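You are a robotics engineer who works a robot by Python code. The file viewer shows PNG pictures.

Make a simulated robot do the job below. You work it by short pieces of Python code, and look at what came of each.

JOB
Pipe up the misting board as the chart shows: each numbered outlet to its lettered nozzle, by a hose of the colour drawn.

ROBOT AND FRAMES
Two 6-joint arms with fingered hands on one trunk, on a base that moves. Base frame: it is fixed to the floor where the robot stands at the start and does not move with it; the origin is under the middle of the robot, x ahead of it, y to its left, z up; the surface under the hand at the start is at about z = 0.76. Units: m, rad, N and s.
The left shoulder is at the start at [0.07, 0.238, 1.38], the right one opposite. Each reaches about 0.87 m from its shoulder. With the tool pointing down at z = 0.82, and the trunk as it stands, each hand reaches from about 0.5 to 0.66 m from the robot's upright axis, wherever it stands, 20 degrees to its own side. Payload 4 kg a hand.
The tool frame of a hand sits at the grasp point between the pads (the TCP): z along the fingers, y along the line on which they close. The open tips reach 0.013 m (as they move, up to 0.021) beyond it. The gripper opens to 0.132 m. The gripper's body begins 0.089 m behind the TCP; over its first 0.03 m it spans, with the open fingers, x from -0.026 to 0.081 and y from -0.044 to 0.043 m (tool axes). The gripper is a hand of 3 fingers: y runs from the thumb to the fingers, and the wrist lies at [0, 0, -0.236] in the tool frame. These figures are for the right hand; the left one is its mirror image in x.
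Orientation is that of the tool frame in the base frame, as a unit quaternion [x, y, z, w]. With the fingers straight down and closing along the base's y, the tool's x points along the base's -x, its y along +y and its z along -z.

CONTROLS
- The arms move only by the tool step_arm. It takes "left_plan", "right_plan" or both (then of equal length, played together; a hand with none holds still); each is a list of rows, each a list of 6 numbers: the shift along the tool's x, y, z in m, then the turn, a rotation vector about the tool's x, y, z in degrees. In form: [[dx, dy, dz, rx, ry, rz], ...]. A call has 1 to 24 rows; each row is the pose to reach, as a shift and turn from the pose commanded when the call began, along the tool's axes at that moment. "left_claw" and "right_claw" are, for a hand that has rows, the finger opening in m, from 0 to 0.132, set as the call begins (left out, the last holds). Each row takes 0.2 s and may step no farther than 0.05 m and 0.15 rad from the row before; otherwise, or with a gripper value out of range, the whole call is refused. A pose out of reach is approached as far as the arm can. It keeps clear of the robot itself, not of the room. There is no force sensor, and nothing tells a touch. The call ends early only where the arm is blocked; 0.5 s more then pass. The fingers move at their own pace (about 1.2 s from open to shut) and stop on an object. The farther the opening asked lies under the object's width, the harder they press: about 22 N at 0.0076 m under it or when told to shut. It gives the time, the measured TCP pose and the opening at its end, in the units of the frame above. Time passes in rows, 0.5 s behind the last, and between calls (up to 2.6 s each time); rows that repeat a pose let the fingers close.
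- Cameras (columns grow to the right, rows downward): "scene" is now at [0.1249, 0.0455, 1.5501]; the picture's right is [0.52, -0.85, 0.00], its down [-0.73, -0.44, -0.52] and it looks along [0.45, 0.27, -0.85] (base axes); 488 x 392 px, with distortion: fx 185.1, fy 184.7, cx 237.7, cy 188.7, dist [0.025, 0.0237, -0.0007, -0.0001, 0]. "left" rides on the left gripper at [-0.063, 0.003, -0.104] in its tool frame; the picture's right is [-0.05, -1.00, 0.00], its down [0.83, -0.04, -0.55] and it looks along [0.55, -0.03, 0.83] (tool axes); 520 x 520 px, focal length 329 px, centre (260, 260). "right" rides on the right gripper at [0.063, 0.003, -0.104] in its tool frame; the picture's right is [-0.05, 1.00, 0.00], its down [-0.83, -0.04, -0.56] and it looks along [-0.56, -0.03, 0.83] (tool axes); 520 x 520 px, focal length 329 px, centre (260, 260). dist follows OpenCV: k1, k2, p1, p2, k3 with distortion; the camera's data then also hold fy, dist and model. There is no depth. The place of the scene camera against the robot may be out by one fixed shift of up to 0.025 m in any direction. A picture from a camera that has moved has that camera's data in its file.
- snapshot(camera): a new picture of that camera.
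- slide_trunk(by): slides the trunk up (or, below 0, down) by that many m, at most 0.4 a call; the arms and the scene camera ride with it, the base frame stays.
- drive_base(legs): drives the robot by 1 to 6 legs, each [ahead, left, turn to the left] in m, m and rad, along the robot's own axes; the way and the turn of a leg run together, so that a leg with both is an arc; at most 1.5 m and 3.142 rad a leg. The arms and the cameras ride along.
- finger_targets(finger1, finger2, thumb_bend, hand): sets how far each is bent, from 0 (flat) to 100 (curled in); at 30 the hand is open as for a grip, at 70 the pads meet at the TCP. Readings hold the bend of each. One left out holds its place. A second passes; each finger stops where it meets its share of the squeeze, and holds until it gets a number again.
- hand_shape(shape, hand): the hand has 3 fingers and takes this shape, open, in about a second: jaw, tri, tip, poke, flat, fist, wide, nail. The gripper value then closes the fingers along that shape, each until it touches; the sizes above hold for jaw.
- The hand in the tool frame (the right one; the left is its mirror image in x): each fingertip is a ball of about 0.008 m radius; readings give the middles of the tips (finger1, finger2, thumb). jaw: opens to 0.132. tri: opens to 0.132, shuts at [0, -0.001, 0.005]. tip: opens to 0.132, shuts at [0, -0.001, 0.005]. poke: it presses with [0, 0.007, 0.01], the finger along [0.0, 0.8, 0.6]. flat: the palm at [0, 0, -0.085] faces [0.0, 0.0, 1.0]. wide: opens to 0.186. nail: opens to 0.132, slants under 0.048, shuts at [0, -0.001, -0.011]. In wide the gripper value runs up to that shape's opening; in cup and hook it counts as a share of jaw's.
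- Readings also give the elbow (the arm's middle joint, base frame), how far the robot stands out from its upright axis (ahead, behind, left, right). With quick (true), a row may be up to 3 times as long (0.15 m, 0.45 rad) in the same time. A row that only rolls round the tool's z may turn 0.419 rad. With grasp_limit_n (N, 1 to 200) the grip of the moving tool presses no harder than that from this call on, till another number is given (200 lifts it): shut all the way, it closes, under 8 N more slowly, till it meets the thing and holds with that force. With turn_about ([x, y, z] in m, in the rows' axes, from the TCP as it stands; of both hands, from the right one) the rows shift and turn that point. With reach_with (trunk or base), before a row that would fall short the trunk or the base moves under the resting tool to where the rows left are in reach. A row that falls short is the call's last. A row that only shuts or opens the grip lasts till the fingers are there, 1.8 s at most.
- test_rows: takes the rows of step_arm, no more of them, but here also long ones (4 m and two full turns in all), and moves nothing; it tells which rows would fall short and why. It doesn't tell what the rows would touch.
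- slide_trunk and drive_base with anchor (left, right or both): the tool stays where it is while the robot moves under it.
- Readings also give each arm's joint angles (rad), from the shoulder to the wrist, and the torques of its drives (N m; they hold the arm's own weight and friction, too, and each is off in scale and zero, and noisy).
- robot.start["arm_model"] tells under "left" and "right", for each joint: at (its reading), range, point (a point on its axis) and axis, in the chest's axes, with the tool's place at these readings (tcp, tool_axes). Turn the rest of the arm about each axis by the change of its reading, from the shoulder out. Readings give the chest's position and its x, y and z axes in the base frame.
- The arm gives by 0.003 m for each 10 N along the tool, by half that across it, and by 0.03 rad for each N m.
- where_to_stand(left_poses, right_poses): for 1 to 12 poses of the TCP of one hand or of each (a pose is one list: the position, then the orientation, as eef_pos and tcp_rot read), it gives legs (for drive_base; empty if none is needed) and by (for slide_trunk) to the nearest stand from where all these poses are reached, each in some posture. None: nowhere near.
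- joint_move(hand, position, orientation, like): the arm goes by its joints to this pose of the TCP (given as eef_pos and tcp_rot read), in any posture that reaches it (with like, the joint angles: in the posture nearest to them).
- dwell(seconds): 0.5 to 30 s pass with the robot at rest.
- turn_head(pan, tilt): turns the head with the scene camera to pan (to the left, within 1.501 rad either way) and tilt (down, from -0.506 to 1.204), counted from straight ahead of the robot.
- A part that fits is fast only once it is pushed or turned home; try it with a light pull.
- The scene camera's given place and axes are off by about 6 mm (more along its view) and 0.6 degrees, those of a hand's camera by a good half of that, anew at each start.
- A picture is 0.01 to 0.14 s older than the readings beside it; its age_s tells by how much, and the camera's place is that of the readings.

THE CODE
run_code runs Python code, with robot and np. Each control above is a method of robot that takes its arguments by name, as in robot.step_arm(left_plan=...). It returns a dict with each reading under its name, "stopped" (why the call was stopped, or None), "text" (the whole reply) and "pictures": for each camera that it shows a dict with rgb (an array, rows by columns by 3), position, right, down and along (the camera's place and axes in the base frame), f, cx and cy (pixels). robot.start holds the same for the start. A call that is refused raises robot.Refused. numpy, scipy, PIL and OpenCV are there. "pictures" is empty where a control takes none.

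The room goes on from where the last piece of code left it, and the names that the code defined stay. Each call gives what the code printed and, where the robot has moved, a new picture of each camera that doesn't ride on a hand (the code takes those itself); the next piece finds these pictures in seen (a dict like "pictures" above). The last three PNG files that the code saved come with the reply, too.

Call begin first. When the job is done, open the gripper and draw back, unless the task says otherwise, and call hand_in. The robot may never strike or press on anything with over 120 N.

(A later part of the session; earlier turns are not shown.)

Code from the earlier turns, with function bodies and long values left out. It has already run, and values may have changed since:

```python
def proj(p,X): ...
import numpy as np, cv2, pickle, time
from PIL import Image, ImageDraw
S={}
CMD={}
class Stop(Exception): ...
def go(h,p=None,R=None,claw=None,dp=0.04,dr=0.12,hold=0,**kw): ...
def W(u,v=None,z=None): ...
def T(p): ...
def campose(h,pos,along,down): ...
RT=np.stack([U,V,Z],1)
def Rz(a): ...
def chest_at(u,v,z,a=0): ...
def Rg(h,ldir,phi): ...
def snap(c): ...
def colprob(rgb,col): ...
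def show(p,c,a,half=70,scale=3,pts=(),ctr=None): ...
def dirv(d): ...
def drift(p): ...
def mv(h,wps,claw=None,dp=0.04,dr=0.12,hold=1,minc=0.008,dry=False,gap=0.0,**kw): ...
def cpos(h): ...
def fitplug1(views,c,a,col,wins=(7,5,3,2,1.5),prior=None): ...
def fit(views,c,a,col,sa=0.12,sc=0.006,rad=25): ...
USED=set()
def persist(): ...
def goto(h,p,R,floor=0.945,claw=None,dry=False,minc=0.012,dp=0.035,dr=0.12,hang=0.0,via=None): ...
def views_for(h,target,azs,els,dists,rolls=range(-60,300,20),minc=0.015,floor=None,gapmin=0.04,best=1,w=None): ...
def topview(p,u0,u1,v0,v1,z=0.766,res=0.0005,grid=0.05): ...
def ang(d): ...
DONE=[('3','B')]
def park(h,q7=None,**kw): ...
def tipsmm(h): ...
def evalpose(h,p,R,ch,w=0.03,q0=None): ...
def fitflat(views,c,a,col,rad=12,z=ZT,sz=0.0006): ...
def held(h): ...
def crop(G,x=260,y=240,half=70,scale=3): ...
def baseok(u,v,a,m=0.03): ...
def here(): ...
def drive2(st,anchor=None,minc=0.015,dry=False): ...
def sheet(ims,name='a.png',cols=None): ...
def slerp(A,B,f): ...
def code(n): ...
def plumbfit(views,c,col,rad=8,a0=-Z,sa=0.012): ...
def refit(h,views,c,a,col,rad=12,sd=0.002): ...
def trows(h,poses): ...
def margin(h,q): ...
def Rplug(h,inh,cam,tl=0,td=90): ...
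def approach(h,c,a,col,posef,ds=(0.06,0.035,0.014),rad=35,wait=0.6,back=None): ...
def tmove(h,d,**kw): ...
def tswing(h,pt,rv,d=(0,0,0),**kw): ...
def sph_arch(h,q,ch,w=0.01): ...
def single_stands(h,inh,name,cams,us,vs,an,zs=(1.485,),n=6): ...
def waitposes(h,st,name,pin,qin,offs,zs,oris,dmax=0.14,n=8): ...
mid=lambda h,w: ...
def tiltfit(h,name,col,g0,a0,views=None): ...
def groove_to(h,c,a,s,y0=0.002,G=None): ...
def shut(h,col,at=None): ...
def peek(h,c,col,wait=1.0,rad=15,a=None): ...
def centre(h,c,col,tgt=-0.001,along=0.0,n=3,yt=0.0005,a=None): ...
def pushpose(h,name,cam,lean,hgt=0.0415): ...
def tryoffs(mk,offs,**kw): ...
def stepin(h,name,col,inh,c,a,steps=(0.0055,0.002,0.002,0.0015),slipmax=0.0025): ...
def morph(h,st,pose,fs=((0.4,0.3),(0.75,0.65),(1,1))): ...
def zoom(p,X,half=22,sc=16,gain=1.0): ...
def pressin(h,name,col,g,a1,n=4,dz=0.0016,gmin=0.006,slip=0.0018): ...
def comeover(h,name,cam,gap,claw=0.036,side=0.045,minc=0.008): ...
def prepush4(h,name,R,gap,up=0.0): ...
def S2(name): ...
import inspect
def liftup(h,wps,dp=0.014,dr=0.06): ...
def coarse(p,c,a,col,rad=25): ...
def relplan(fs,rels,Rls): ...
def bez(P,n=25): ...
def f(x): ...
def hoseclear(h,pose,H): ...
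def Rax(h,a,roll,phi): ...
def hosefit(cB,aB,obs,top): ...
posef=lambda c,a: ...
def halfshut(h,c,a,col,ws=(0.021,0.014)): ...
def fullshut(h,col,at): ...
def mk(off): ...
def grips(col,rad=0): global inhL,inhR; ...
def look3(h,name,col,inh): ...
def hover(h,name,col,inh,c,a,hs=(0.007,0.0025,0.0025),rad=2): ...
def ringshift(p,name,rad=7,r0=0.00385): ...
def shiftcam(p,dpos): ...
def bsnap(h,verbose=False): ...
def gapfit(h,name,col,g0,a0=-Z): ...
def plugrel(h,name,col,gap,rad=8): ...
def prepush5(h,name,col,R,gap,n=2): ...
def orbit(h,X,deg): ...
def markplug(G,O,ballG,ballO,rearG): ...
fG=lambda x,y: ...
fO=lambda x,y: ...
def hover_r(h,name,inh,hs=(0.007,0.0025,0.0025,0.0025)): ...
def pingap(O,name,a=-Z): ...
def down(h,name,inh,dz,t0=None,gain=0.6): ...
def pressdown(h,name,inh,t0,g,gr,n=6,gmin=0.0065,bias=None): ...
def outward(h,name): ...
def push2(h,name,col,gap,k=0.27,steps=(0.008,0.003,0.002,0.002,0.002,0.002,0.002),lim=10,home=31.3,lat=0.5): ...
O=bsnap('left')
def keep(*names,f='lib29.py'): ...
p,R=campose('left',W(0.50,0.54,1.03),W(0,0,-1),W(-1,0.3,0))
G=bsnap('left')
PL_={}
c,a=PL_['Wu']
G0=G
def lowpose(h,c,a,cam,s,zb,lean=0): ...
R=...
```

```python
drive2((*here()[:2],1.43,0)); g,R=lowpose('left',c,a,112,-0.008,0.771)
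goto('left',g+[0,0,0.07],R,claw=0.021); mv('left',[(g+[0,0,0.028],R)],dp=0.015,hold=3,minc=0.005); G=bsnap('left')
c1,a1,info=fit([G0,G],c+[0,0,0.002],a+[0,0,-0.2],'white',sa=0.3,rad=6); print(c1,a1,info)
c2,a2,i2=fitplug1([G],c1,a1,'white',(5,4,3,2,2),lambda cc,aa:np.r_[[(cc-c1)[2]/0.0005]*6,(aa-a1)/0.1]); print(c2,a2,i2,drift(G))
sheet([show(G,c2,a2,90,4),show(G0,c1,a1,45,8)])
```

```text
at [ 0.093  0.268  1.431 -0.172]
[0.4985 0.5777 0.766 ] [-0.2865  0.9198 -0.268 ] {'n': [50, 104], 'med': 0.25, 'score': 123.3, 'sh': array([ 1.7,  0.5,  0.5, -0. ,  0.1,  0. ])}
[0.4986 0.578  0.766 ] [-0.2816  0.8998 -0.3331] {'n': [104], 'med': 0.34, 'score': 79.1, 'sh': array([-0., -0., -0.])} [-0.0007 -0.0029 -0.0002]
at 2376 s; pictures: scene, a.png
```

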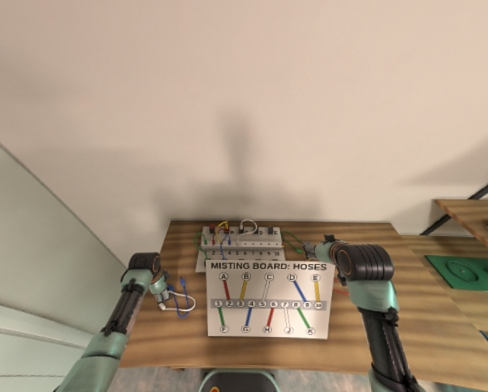

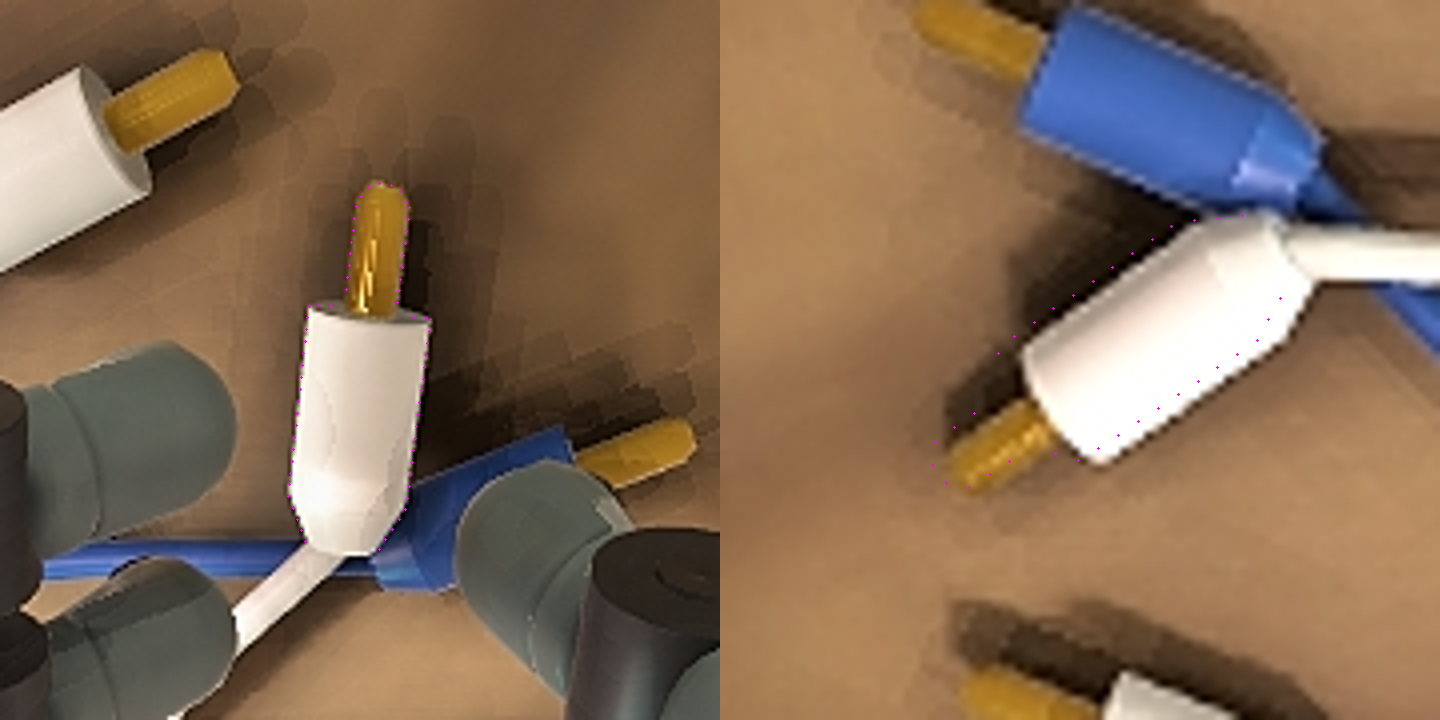

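```python
go('left',claw=0.018,hold=2,grasp_limit_n=20); print(tipsmm('left'))
g,R=lowpose('left',c2,a2,110,-0.010,0.7705); G=bsnap('left'); e=drift(G); e[2]=0; print(e)
mv('left',[(g-e+[0,0,0.014],R)],dp=0.006,hold=2,minc=0.003); G=bsnap('left'); c3,a3,i3=fitplug1([G],c2,a2,'white',(5,4,3,2,2),lambda cc,aa:np.r_[[(cc-c2)[2]/0.0005]*6,(aa-a2)/0.1]); print(c3,i3['score']); ims=[show(G,c3,a3,80,3)]
g,R=lowpose('left',c3,a3,110,-0.010,0.7705); e=drift(G); mv('left',[(g-e+[0,0,0.007],R),(g-e,R)],dp=0.004,hold=2,minc=0.003); G=snap('left'); ims.append(crop(G,260,225,80,3)); print(T(G['tool'][0])-g,tipsmm('left'))
sheet(ims)
```

```text
[[-11.9, 16.0, 5.2], [12.3, 15.9, 5.1], [-0.4, -16.6, 3.7]]
[-0.0008 -0.0029  0.    ]
[0.499  0.5771 0.766 ] 95.3
[-0.0013  0.0005  0.0001] [[-12.0, 16.8, 4.5], [11.9, 17.1, 6.0], [0.7, -17.8, 4.4]]
at 2379 s; pictures: scene, a.png
```

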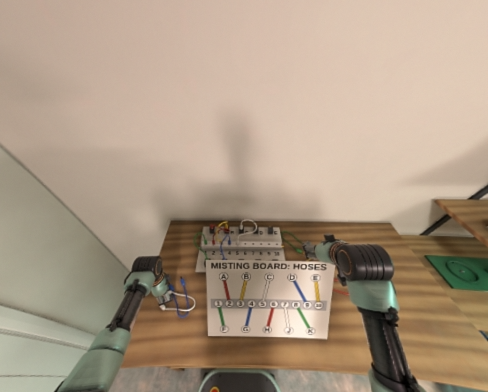

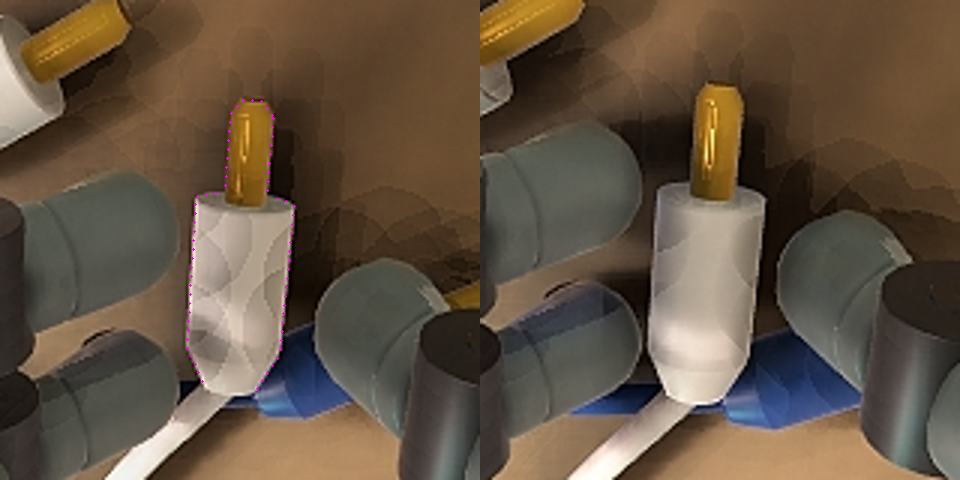

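```python
mv('left',[(cpos('left')-dirv(108)*0.001,None)],dp=0.003,hold=1,minc=0.003)
go('left',claw=0.004,hold=2,grasp_limit_n=5); print(tipsmm('left')); ims=[crop(snap('left'),260,260,200,1.3)]; p0=cpos('left')
for d in ([0,0,0.01],[0.01,0,0.022],[0.035,-0.003,0.025]):
    mv('left',[(p0+d,None)],dp=0.005,hold=1,minc=0.003); print(tipsmm('left')); ims.append(crop(snap('left'),260,260,200,1.3))
    if held('left')<0.019: break
sheet(ims,cols=2)
```

```text
[[-12.0, 12.3, 4.9], [12.8, 12.9, 5.0], [-0.4, -13.8, 4.0]]
[[-12.0, 12.3, 4.9], [12.8, 12.9, 5.0], [-0.4, -13.8, 4.0]]
[[-12.0, 12.3, 4.9], [12.8, 12.9, 5.0], [-0.4, -13.8, 4.0]]
[[-12.0, 12.3, 4.9], [12.8, 12.9, 5.0], [-0.4, -13.8, 4.0]]
at 2385 s; pictures: scene, a.png
```

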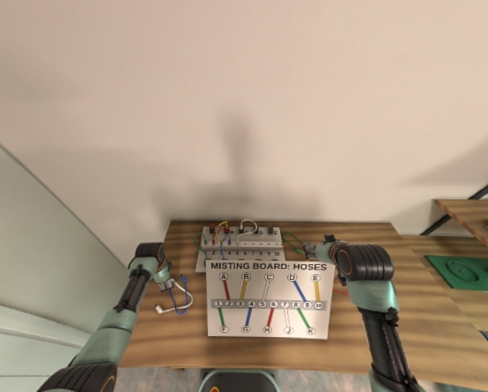

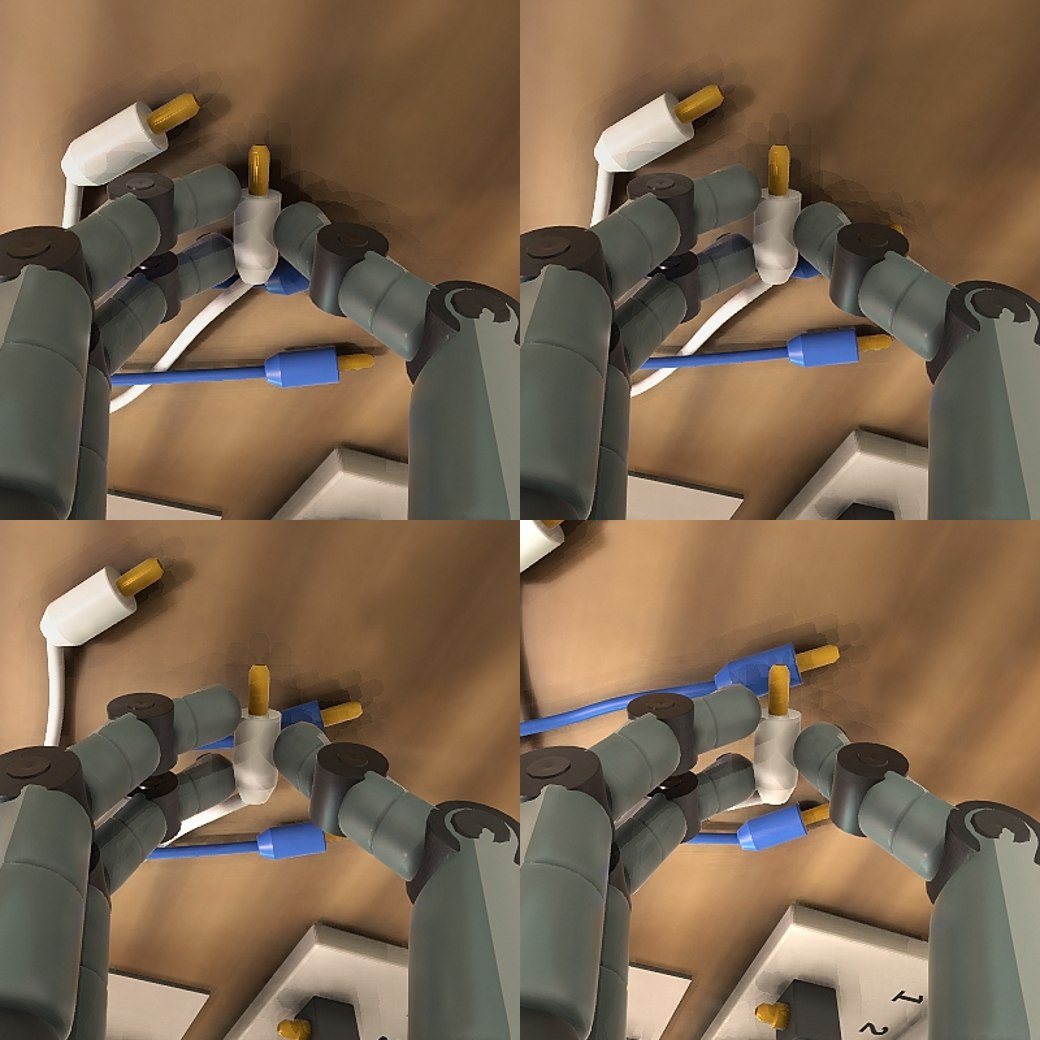

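```python
vs=views_for('right',np.array([0.53,0.52,0.78]),[-100,-90,-80,-70],[50,56,62],[0.50,0.56,0.62],floor=0.945,best=4,rolls=range(-60,80,20))
for v in vs: print({k:(round(float(v[k]),3)) for k in('az','el','d','roll','clear','gap')},v['p'])
v=vs[0]; goto('right',v['p'],v['R'],claw=0.12); go('right',hold=1); O=snap('right')
sheet([Image.fromarray(O['rgb']),topview(O,0.38,0.70,0.40,0.66,z=0.766,res=0.0006)])
```

```text
{'az': -100.0, 'el': 50.0, 'd': 0.5, 'roll': -40.0, 'clear': 0.04, 'gap': 0.196} [0.4838 0.285  1.0723]
{'az': -90.0, 'el': 50.0, 'd': 0.5, 'roll': 0.0, 'clear': 0.041, 'gap': 0.202} [0.5293 0.282  1.0736]
{'az': -80.0, 'el': 50.0, 'd': 0.5, 'roll': 20.0, 'clear': 0.051, 'gap': 0.198} [0.5729 0.2858 1.0735]
{'az': -70.0, 'el': 50.0, 'd': 0.5, 'roll': 40.0, 'clear': 0.079, 'gap': 0.192} [0.615  0.2969 1.0729]
at 2393 s; pictures: scene, a.png
```

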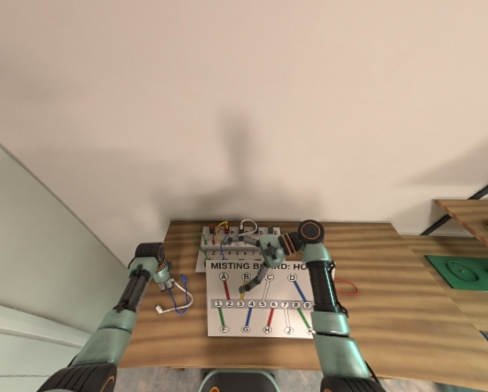

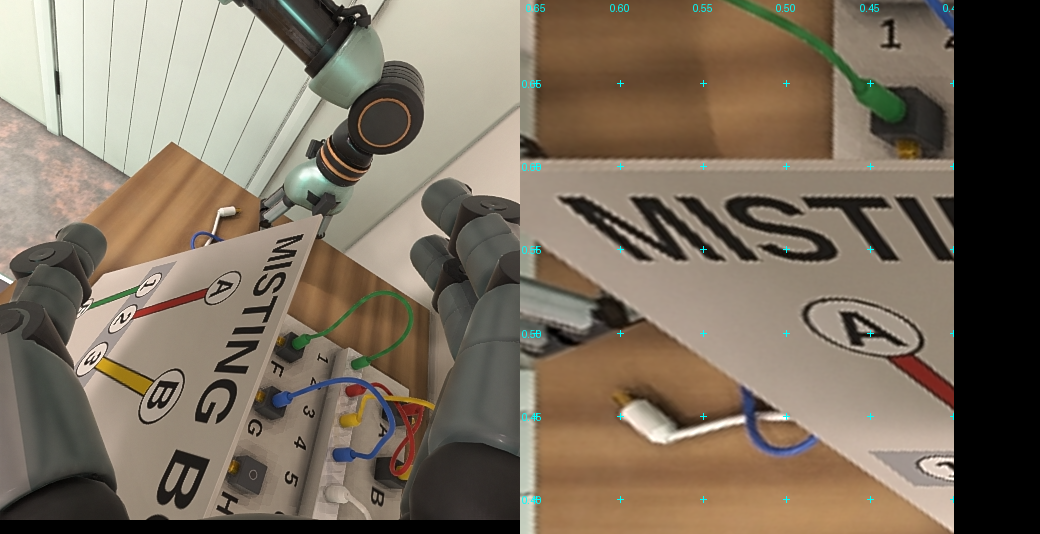

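```python
v=vs[3]; mv('right',[(cpos('right')+[0,0,0.02],None),(v['p']+[0,0,0.01],v['R'])],dp=0.03,dr=0.1,hold=2,minc=0.02); O=snap('right')
sheet([Image.fromarray(O['rgb']),topview(O,0.38,0.70,0.40,0.66,z=0.766,res=0.0006)])
```

```text
at 2396 s; pictures: scene, a.png
```

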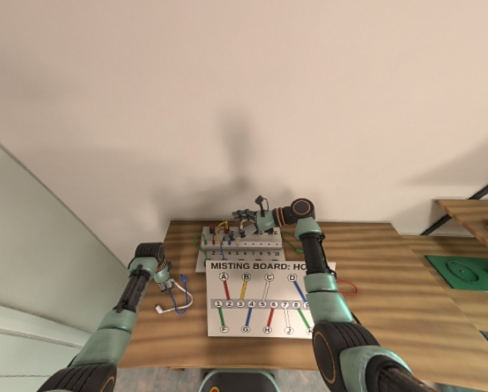

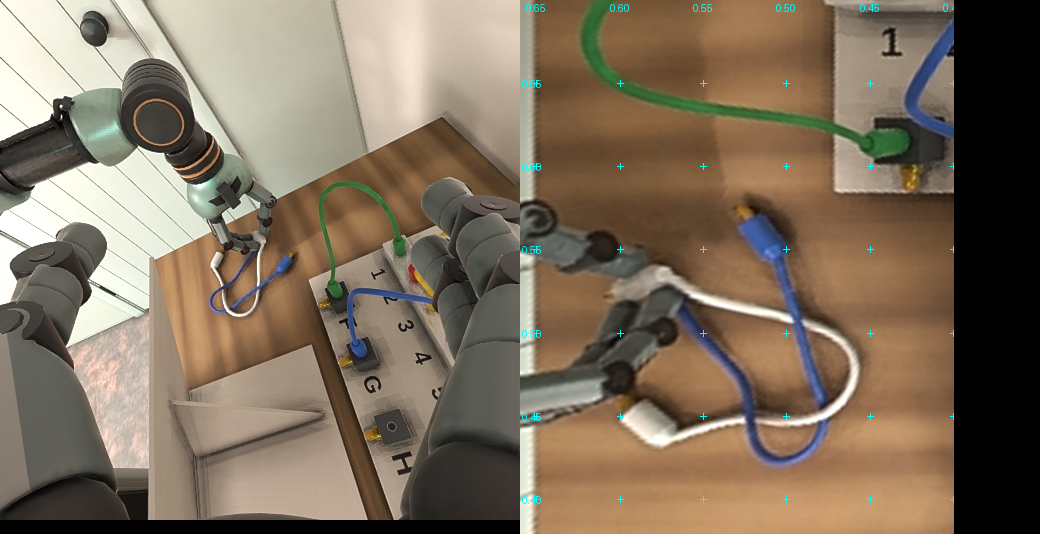

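```python
def mon():
    O=snap('right'); return topview(O,0.39,0.69,0.41,0.65,z=0.77,res=0.0006)
ims=[]
for d in ([0.06,-0.003,0.028],[0.085,-0.005,0.03],[0.11,-0.012,0.032]):
    mv('left',[(p0+d,None)],dp=0.005,hold=2,minc=0.003); print(tipsmm('left')); ims.append(mon())
    if held('left')<0.019: break
sheet(ims+[Image.fromarray(snap('left')['rgb']).resize((500,500))],cols=4)
```

```text
[[-12.0, 12.3, 4.9], [12.8, 12.9, 5.0], [-0.4, -13.8, 4.0]]
[[-12.0, 12.3, 4.9], [12.8, 12.9, 5.0], [-0.4, -13.8, 4.0]]
[[-12.0, 12.3, 4.9], [12.8, 12.9, 5.0], [-0.4, -13.8, 4.0]]
at 2402 s; pictures: scene, a.png
```

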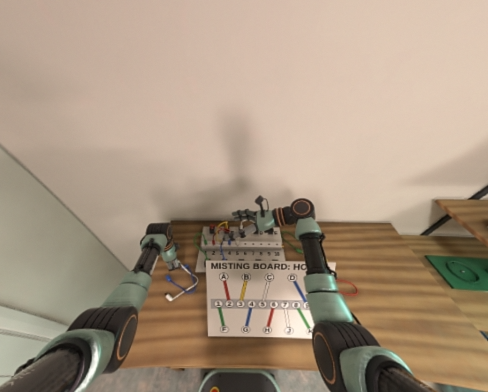

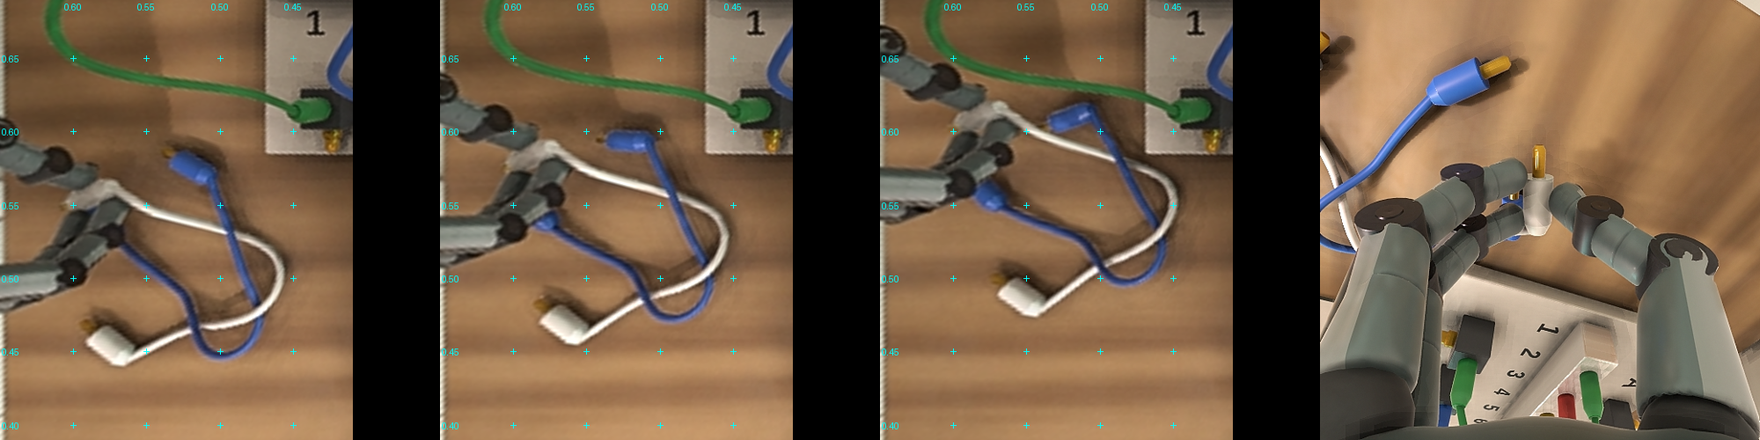

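```python
mv('left',[(p0+[0.112,0.005,0.028],None),(p0+[0.112,0.008,0.0005],None)],dp=0.005,hold=1,minc=0.003); go('left',claw=0.026,hold=1,grasp_limit_n=20)
mv('left',[(cpos('left')+[0,0,0.06],None)],dp=0.015,hold=0,minc=0.003)
def look_pile(u=0.56,v=0.54,zc=1.04):
    p,R=campose('left',W(u,v,zc),W(0,0,-1),W(-1,0.3,0)); goto('left',T(p),R,claw=0.13); go('left',hold=2); G=bsnap('left'); topview(G,u-0.15,u+0.15,0.41,0.67,z=0.766,res=0.00035).save('a.png'); return G
G=look_pile()
```

```text
at 2419 s; pictures: scene, a.png
```

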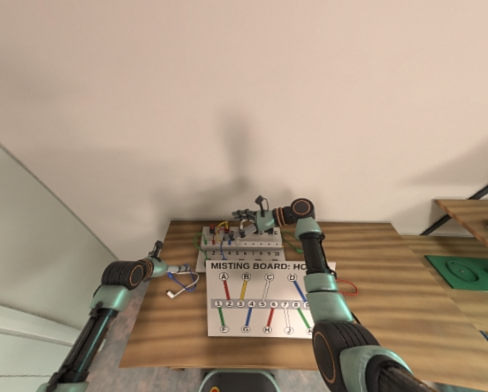

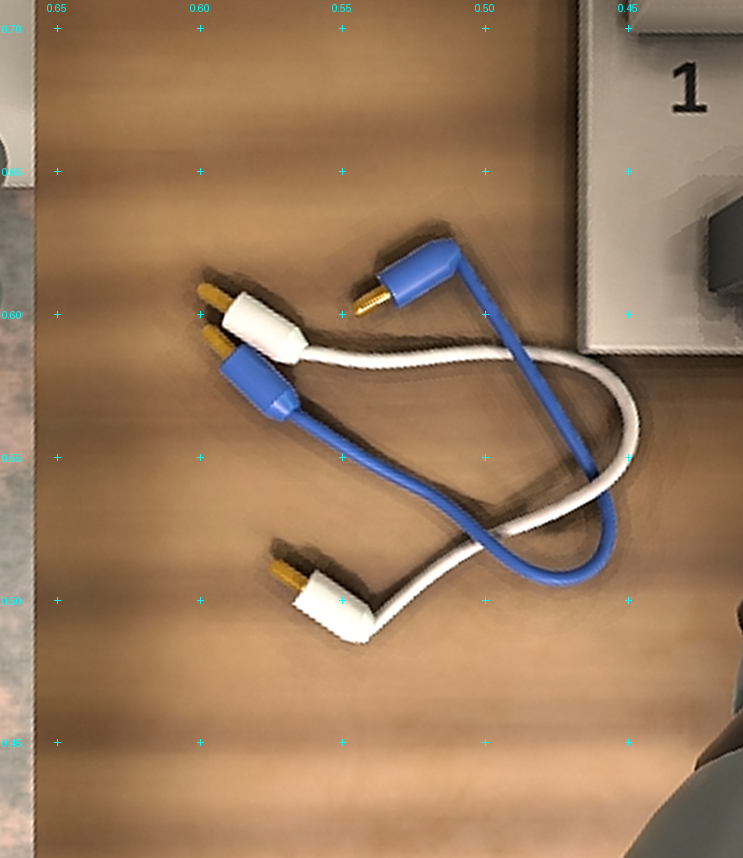

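```python
O=snap('right'); Gm=G
def carve(views,col,lo,hi,step=0.003,dil=3):
    ax=[np.arange(a,b,step) for a,b in zip(lo,hi)]; X=np.stack(np.meshgrid(*ax,indexing='ij'),-1).reshape(-1,3); XW=X@RT.T+W(np.zeros(3)); keepm=np.ones(len(X),bool)
    for p in views:
        m=cv2.dilate((colprob(p['rgb'],col)>0.5).astype(np.uint8),np.ones((dil,dil),np.uint8)); uv=np.round(proj(p,XW)).astype(int); ins=(uv>=0).all(1)&(uv[:,0]<m.shape[1])&(uv[:,1]<m.shape[0])
        k=np.zeros(len(X),bool); k[ins]=m[uv[ins,1],uv[ins,0]]>0; keepm&=k
    return X[keepm]
X=carve([G,O],'green',(0.58,0.37,0.82),(0.76,0.52,0.96))
for z in np.arange(0.83,0.96,0.015):
    s=X[(X[:,2]>=z)&(X[:,2]<z+0.015)]
    for k in (s[:,0]<0.66,s[:,0]>=0.66):
        if k.any(): print(round(z,3),s[k].mean(0).round(3),k.sum(),s[k][:,1].max().round(3))
for k,c0,d,col in (('Ar',(0.609,0.535),122,'blue'),('Al',(0.586,0.588),50,'blue'),('Wu',(0.601,0.587),60,'white'),('Wl',(0.505,0.564),55,'white')):
    c,a,info=fitflat([G],[*c0,0.767],dirv(d),col,rad=3,z=0.767); PL_[k]=(c,a); print(k,c,round(ang(a)),info['score'])
Image.fromarray(G['rgb']).save('a.png')
```

```text
0.83 [0.621 0.415 0.836] 46 0.424
0.83 [0.7   0.432 0.832] 2 0.433
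0.845 [0.627 0.418 0.853] 22 0.421
0.86 [0.631 0.427 0.868] 25 0.433
0.875 [0.634 0.438 0.882] 25 0.445
0.89 [0.643 0.461 0.899] 41 0.478
0.905 [0.645 0.464 0.908] 13 0.478
Ar [0.6088 0.5339 0.767 ] 120 38.3
Al [0.5852 0.5881 0.767 ] 45 41.0
Wu [0.6017 0.5882 0.767 ] 57 47.1
Wl [0.5049 0.5634 0.767 ] 55 46.7
at 2419 s; pictures: a.png
```

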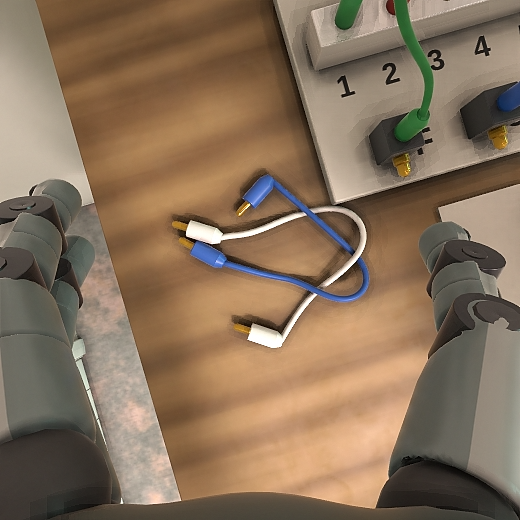

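```python
def lightgrip(h,c,a,col,cam,s=-0.011,zb=0.7685,claw=0.02,lean=0,hov=0.07,floor=0.945,via=None):
    g,R=lowpose(h,c,a,cam,s,zb,lean); go(h,claw=claw,hold=0,grasp_limit_n=20)
    if via is None: goto(h,g+[0,0,hov],R,floor=floor)
    else: goto(h,g+via,R,floor=floor); mv(h,[(g+[0,0,hov*0.7],R)],dp=0.015,hold=0,minc=0.003)
    mv(h,[(g+[0,0,0.028],R)],dp=0.015,hold=3,minc=0.003); G=snap(h); c,a,info=fitflat([G],c,a,col,rad=14,z=0.767); print(c,round(ang(a)),info['score']); ims=[show(G,c,a,80,3)]
    if info['score']<25: sheet(ims); raise Stop('bad fit')
    g,R=lowpose(h,c,a,cam,s,zb,lean); mv(h,[(g-drift(G)+[0,0,0.013],R)],dp=0.006,hold=2,minc=0.003); G=snap(h); c,a,info=fitflat([G],c,a,col,rad=5,z=0.767); print(c,round(ang(a)),info['score'])
    g,R=lowpose(h,c,a,cam,s,zb,lean); e=drift(G); e[2]=max(min(e[2],0.0005),-0.0005); mv(h,[(g-e+[0,0,0.006],R),(g-e+[0,0,0.0005],R)],dp=0.004,hold=2,minc=0.003); ims.append(crop(snap(h),260,225,80,3))
    go(h,claw=0.004,hold=2,grasp_limit_n=5); print(tipsmm(h)); ims.append(crop(snap(h),260,225,80,3)); return c,a,ims
c,a,ims=lightgrip('left',*PL_['Ar'],'blue',120,s=-0.009,claw=0.019,via=np.array([-0.02,0.05,0.09])); sheet(ims+[mon()])
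```

```text
[0.6077 0.5353 0.767 ] 122 67.7
[0.6087 0.5355 0.767 ] 122 75.3
[[-12.2, 12.7, 5.1], [12.5, 13.1, 5.7], [0.2, -12.6, 4.3]]
at 2436 s; pictures: scene, a.png
```

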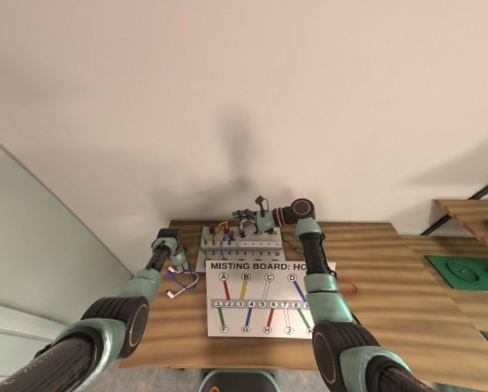

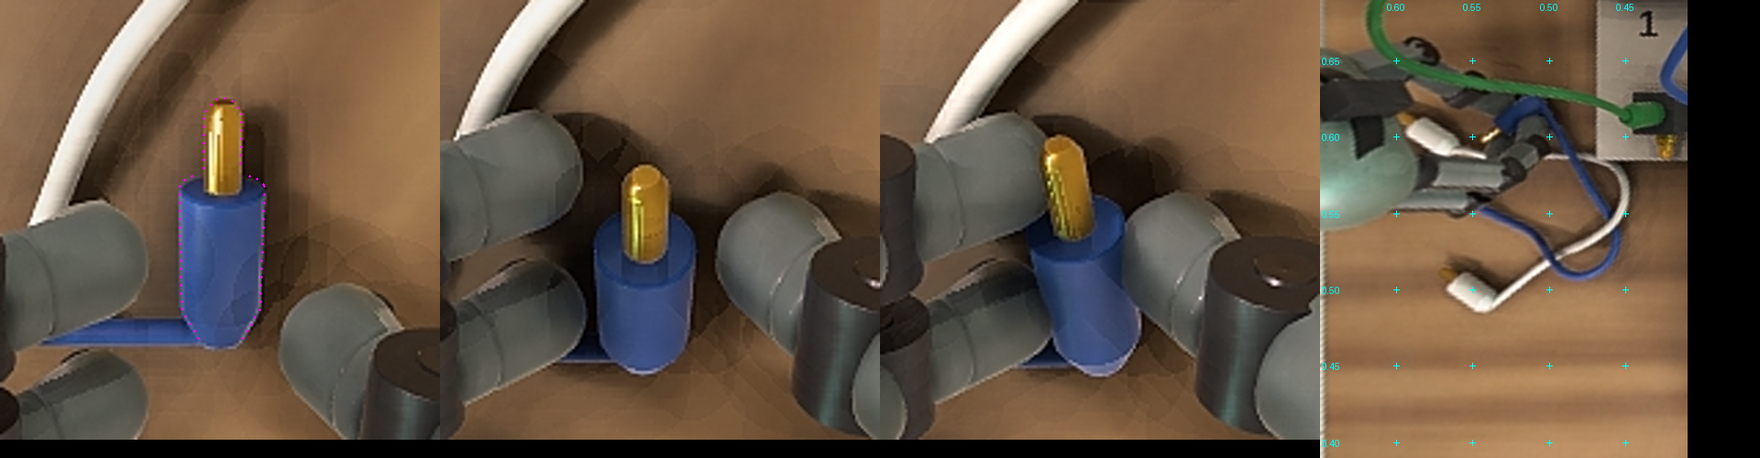

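```python
p0=cpos('left'); ims=[]
for d in ([0,0,0.010],[-0.015,0.018,0.02],[-0.035,0.033,0.021]):
    mv('left',[(p0+d,None)],dp=0.005,hold=2,minc=0.003); print(tipsmm('left')); ims+=[mon(),crop(snap('left'),260,240,125,1.6)]
    if held('left')<0.017: break
sheet(ims[::2]+ims[1::2],cols=len(ims)//2)
```

```text
[[-12.3, 12.9, 5.0], [12.5, 13.1, 5.7], [0.2, -12.6, 4.3]]
[[-12.3, 12.9, 5.0], [12.5, 13.1, 5.7], [0.2, -12.6, 4.3]]
[[-12.3, 12.9, 5.0], [12.5, 13.1, 5.7], [0.2, -12.6, 4.3]]
at 2441 s; pictures: scene, a.png
```

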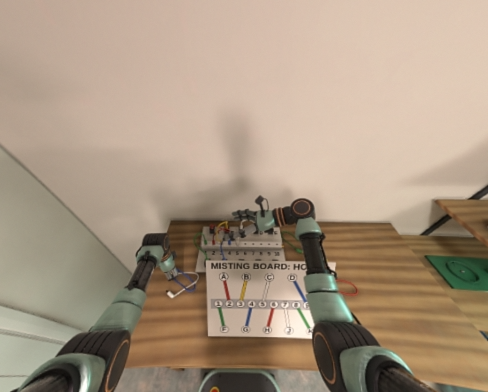

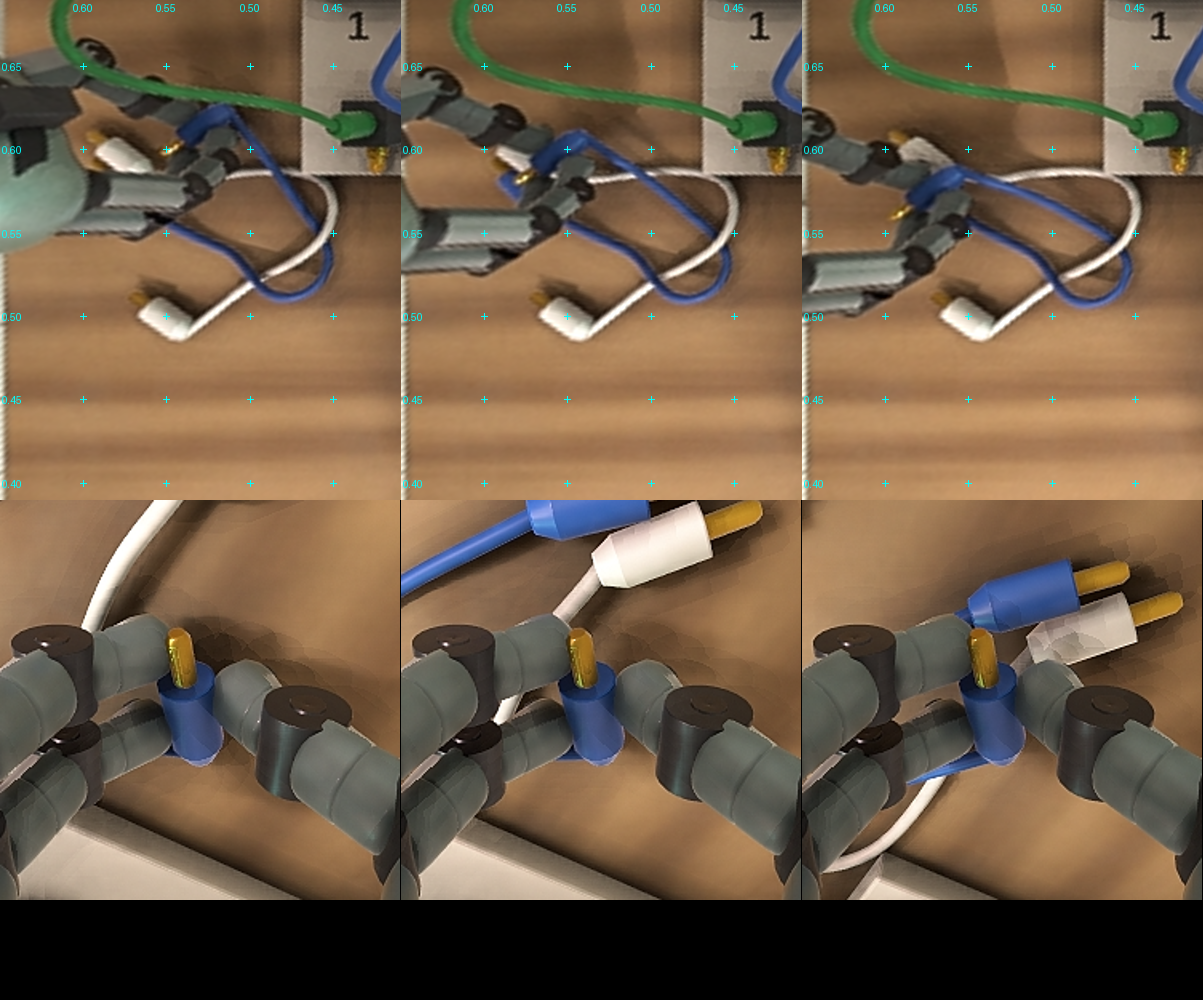

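```python
ims=[]
for d in ([-0.06,0.043,0.021],[-0.085,0.046,0.021],[-0.105,0.046,0.021]):
    mv('left',[(p0+d,None)],dp=0.005,hold=2,minc=0.003); print(tipsmm('left')); ims+=[mon(),crop(snap('left'),260,240,200,1)]
    if held('left')<0.017: break
sheet(ims[::2]+ims[1::2],cols=len(ims)//2)
```

```text
[[-12.3, 12.9, 5.0], [12.5, 13.1, 5.7], [0.2, -12.6, 4.3]]
[[-12.3, 12.9, 5.0], [12.5, 13.1, 5.7], [0.2, -12.6, 4.3]]
[[-12.3, 12.9, 5.0], [12.5, 13.1, 5.7], [0.2, -12.6, 4.3]]
at 2447 s; pictures: scene, a.png
```

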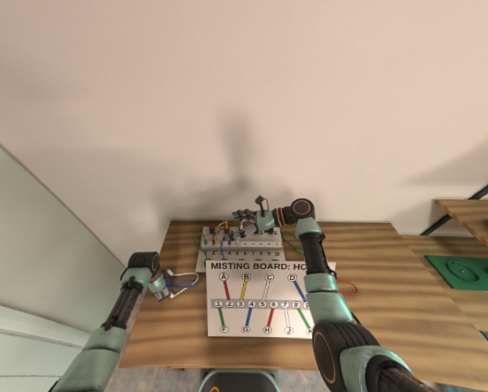

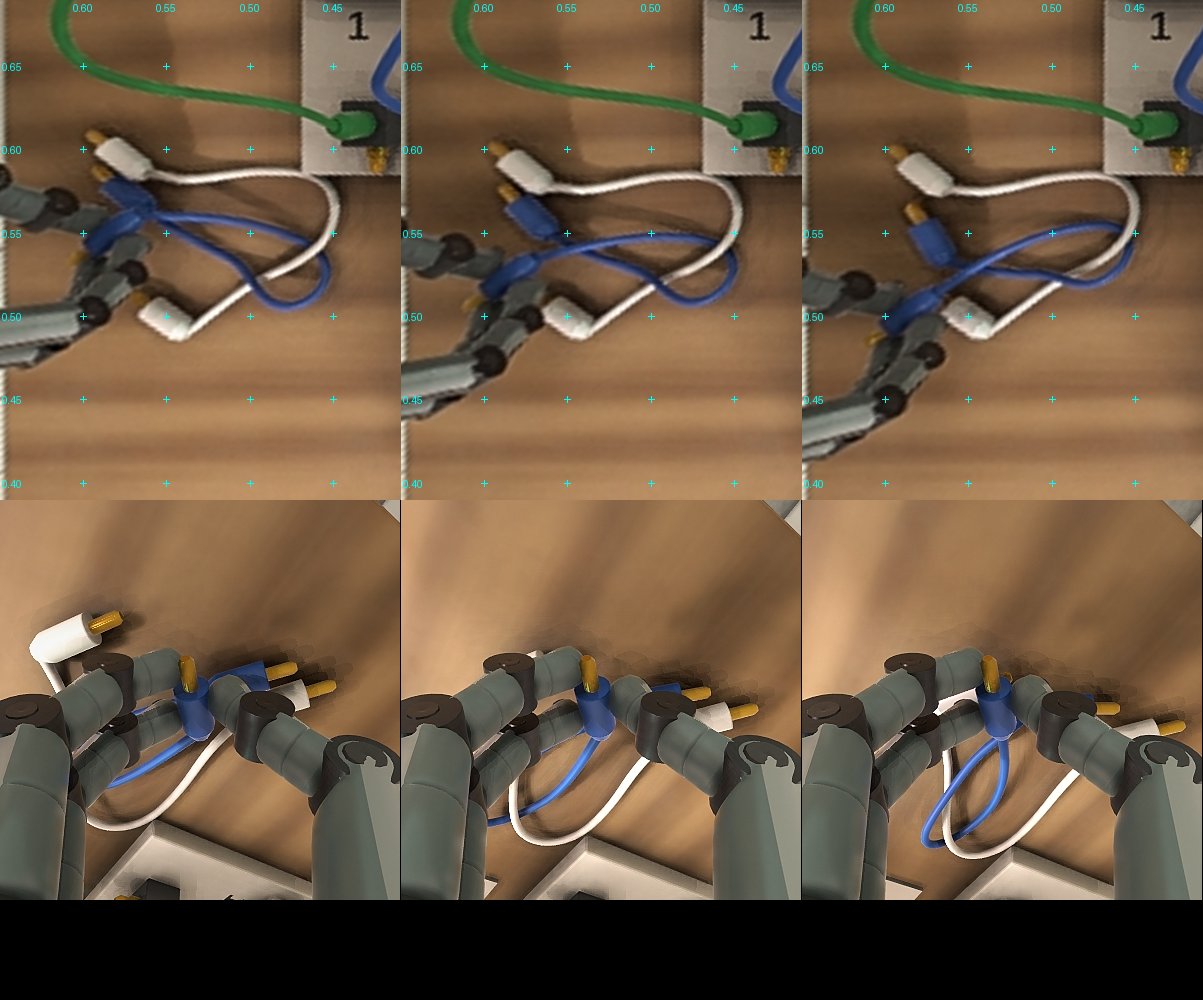

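```python
ims=[]
for d in ([-0.065,0.036,0.021],[-0.04,0.02,0.021],[-0.036,0.008,0.016]):
    mv('left',[(p0+d,None)],dp=0.005,hold=2,minc=0.003); print(tipsmm('left')); ims+=[mon(),crop(snap('left'),260,240,200,1)]
    if held('left')<0.017: break
sheet(ims[::2]+ims[1::2],cols=len(ims)//2)
```

```text
[[-12.3, 12.9, 5.0], [12.5, 13.1, 5.7], [0.2, -12.6, 4.3]]
[[-12.3, 12.9, 5.0], [12.5, 13.1, 5.7], [0.2, -12.6, 4.3]]
[[-12.3, 12.9, 5.0], [12.5, 13.1, 5.7], [0.2, -12.6, 4.3]]
at 2453 s; pictures: scene, a.png
```

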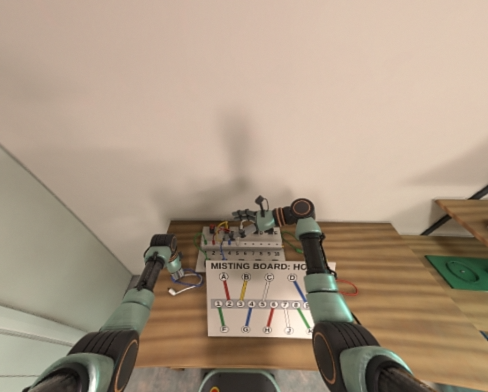

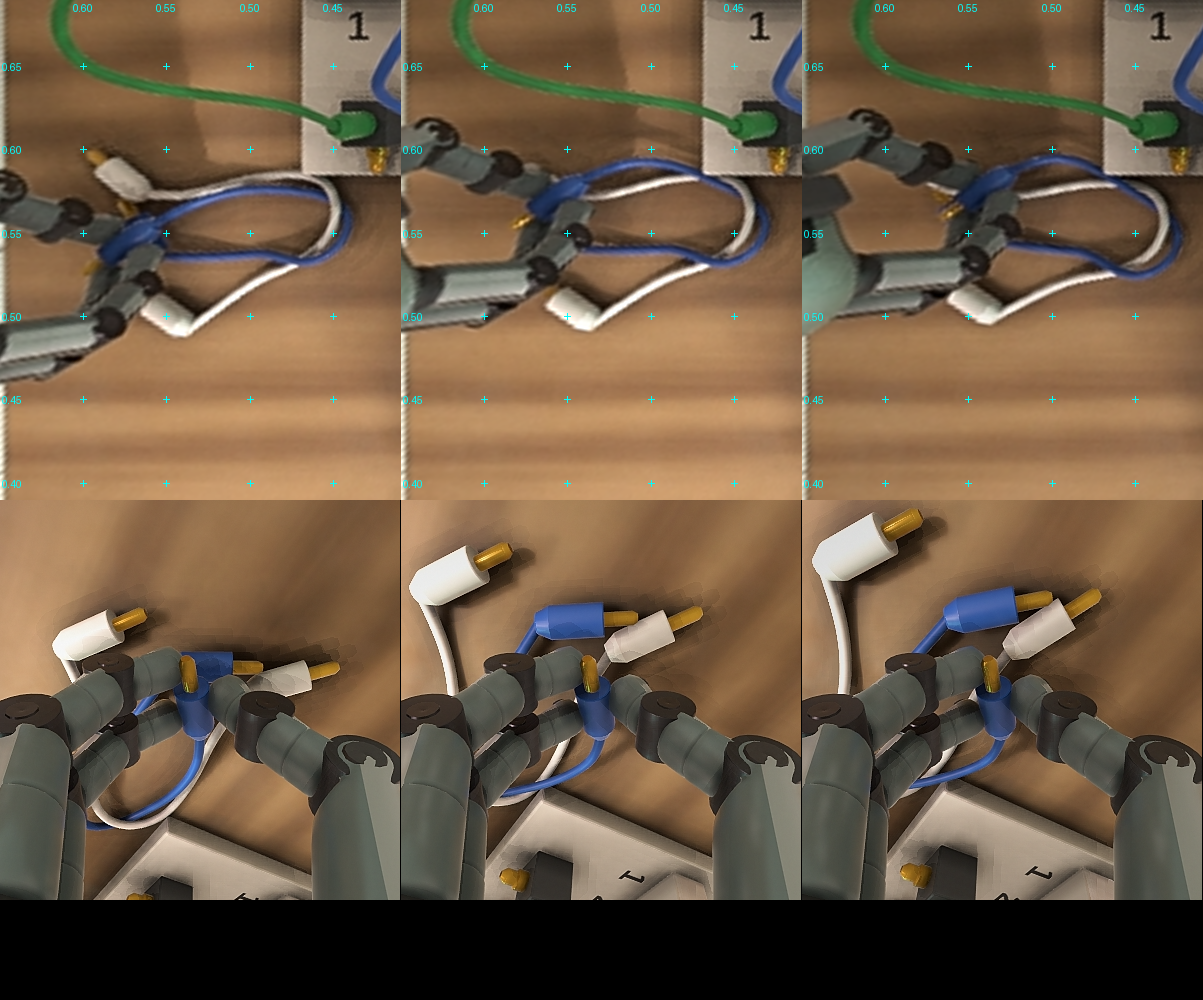

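```python
R=CMD['left'][1]; R2=Rz(-10)@R
mv('left',[(p0+[-0.052,0.004,0.014],R2),(p0+[-0.055,0.002,0.0045],R2)],dp=0.005,hold=2,minc=0.003); ims=[mon(),crop(snap('left'),260,240,200,1)]
go('left',claw=0.024,hold=2,grasp_limit_n=20); mv('left',[(cpos('left')+[0,0.005,0.06],None)],dp=0.012,hold=0,minc=0.003); sheet(ims,'b.png')
G=look_pile(0.53,0.54)
```

```text
at 2468 s; pictures: scene, b.png, a.png
```

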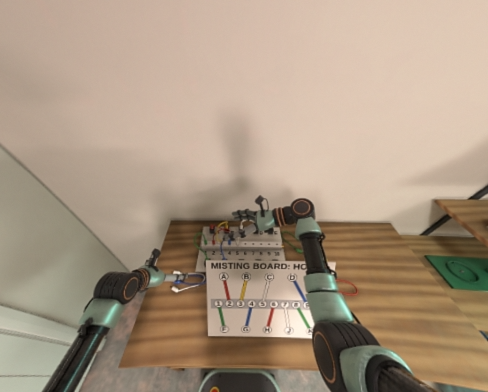

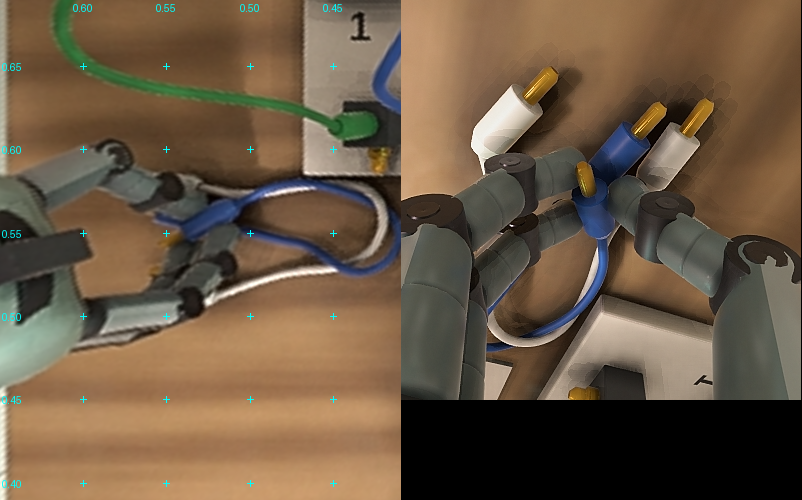

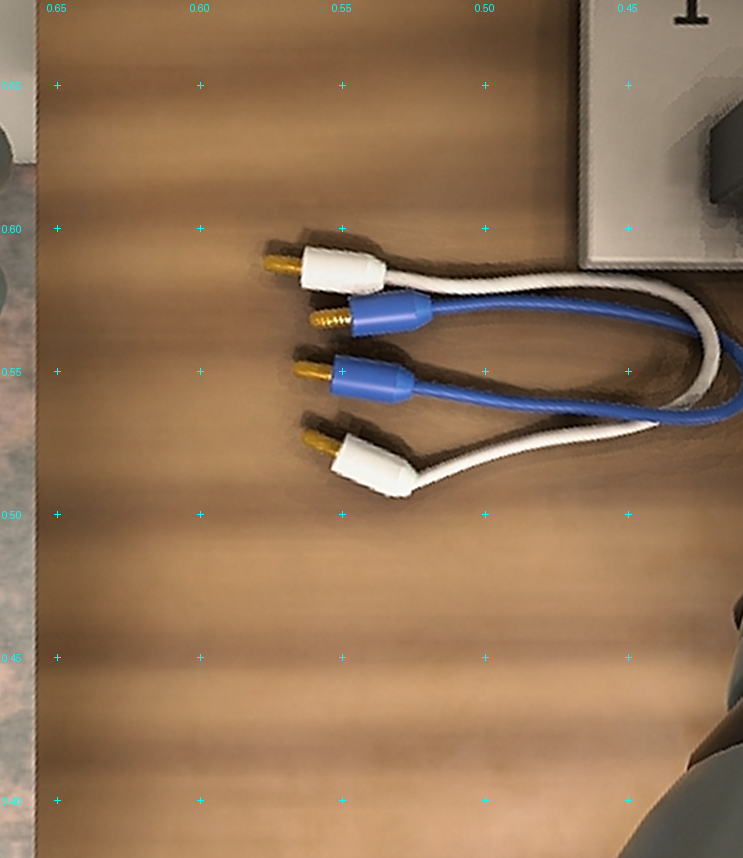

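```python
for k,c0,d,col in (('Ar',(0.569,0.546),95,'blue'),('Al',(0.549,0.553),85,'blue'),('Wu',(0.587,0.564),85,'white'),('Wl',(0.522,0.552),63,'white')):
    c,a,info=fitflat([G],[*c0,0.767],dirv(d),col,rad=2,z=0.767); PL_[k]=(c,a); print(k,c,round(ang(a)),info['score'])
go('left',claw=0.09,hold=3,grasp_limit_n=20); print(tipsmm('left'))
def pegpose(h,X,cam,zb=0.7695,thumb=False):
    R=Rg(h,cam+180,0); t=np.array(S[h+'_fingertips']); o=t[2] if thumb else t[:2].mean(0); return np.array([X[0],X[1],zb])-T(R@o),R
g,R=pegpose('left',(0.5318,0.526),-92); print(g); goto('left',g+[0,0.0,0.07],R); mv('left',[(g+[0,0,0.022],R)],dp=0.015,hold=3,minc=0.003); G=snap('left')
c,a,info=fitflat([G],*PL_['Al'],'blue',rad=10,z=0.767); print(c,c-PL_['Al'][0],info['score'],drift(G)); sheet([Image.fromarray(G['rgb']),mon()])
```

```text
Ar [0.5695 0.5474 0.767 ] 96 40.9
Al [0.5494 0.5534 0.767 ] 80 41.2
Wu [0.5866 0.5635 0.767 ] 83 44.1
Wl [0.5222 0.5513 0.767 ] 65 42.7
[[-11.5, 52.5, 5.3], [11.7, 52.8, 4.7], [0.1, -54.0, 4.4]]
[0.4792 0.5277 0.7745]
[0.548  0.5482 0.767 ] [-0.0015 -0.0052 -0.    ] 10.0 [ 0.0003 -0.0031  0.0017]
at 2476 s; pictures: scene, a.png
```

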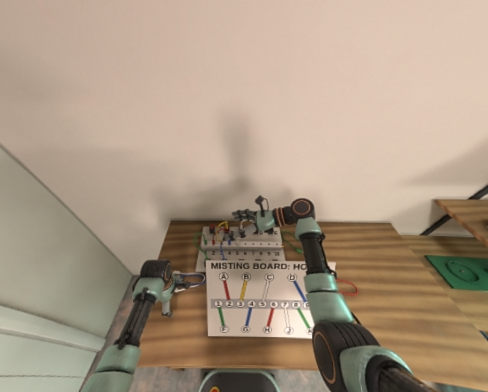

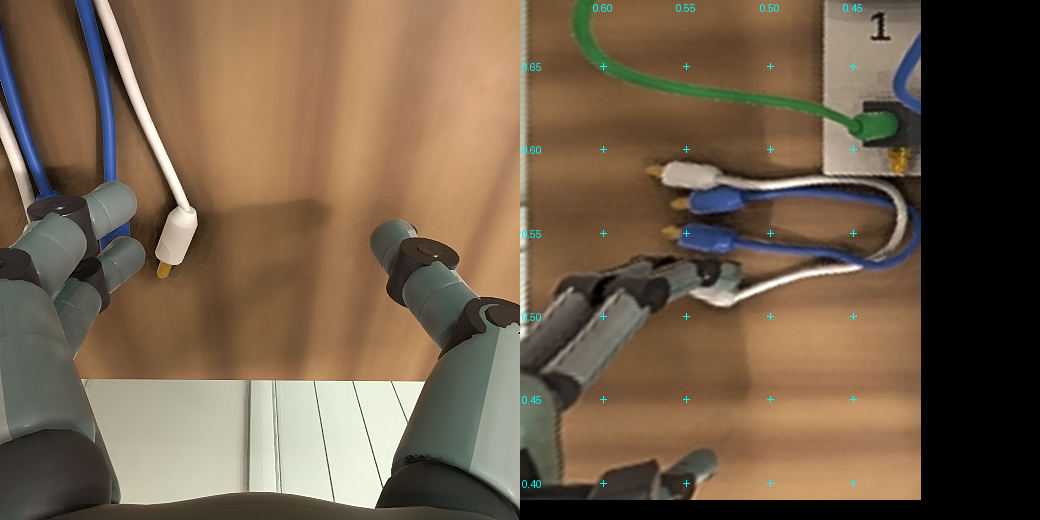

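```python
c,a,info=fitflat([G],*PL_['Wl'],'white',rad=12,z=0.767); e=c-PL_['Wl'][0]; print(e,info['score']); d=drift(G)
off=(e-d)*[1,1,0]; mv('left',[(g+off+[0,0,0.010],R),(g+off,R)],dp=0.005,hold=2,minc=0.003); G=snap('left'); ims=[Image.fromarray(G['rgb'])]; print(T(G['tool'][0])-g,tipsmm('left'))
mv('left',[(cpos('left')+[-0.04,-0.002,0],None),(cpos('left')+[-0.085,-0.022,0],Rz(15)@R)],dp=0.008,hold=2,minc=0.003); ims+=[Image.fromarray(snap('left')['rgb'])]
mv('left',[(cpos('left')+[0,0,0.035],None)],dp=0.01,hold=2,minc=0.003); sheet(ims+[mon()])
```

```text
[-0.0005 -0.0003  0.    ] 72.0
[-0.0003 -0.0005  0.0003] [[-11.5, 52.5, 5.3], [11.7, 52.8, 4.7], [0.1, -54.0, 4.4]]
at 2483 s; pictures: scene, a.png
```

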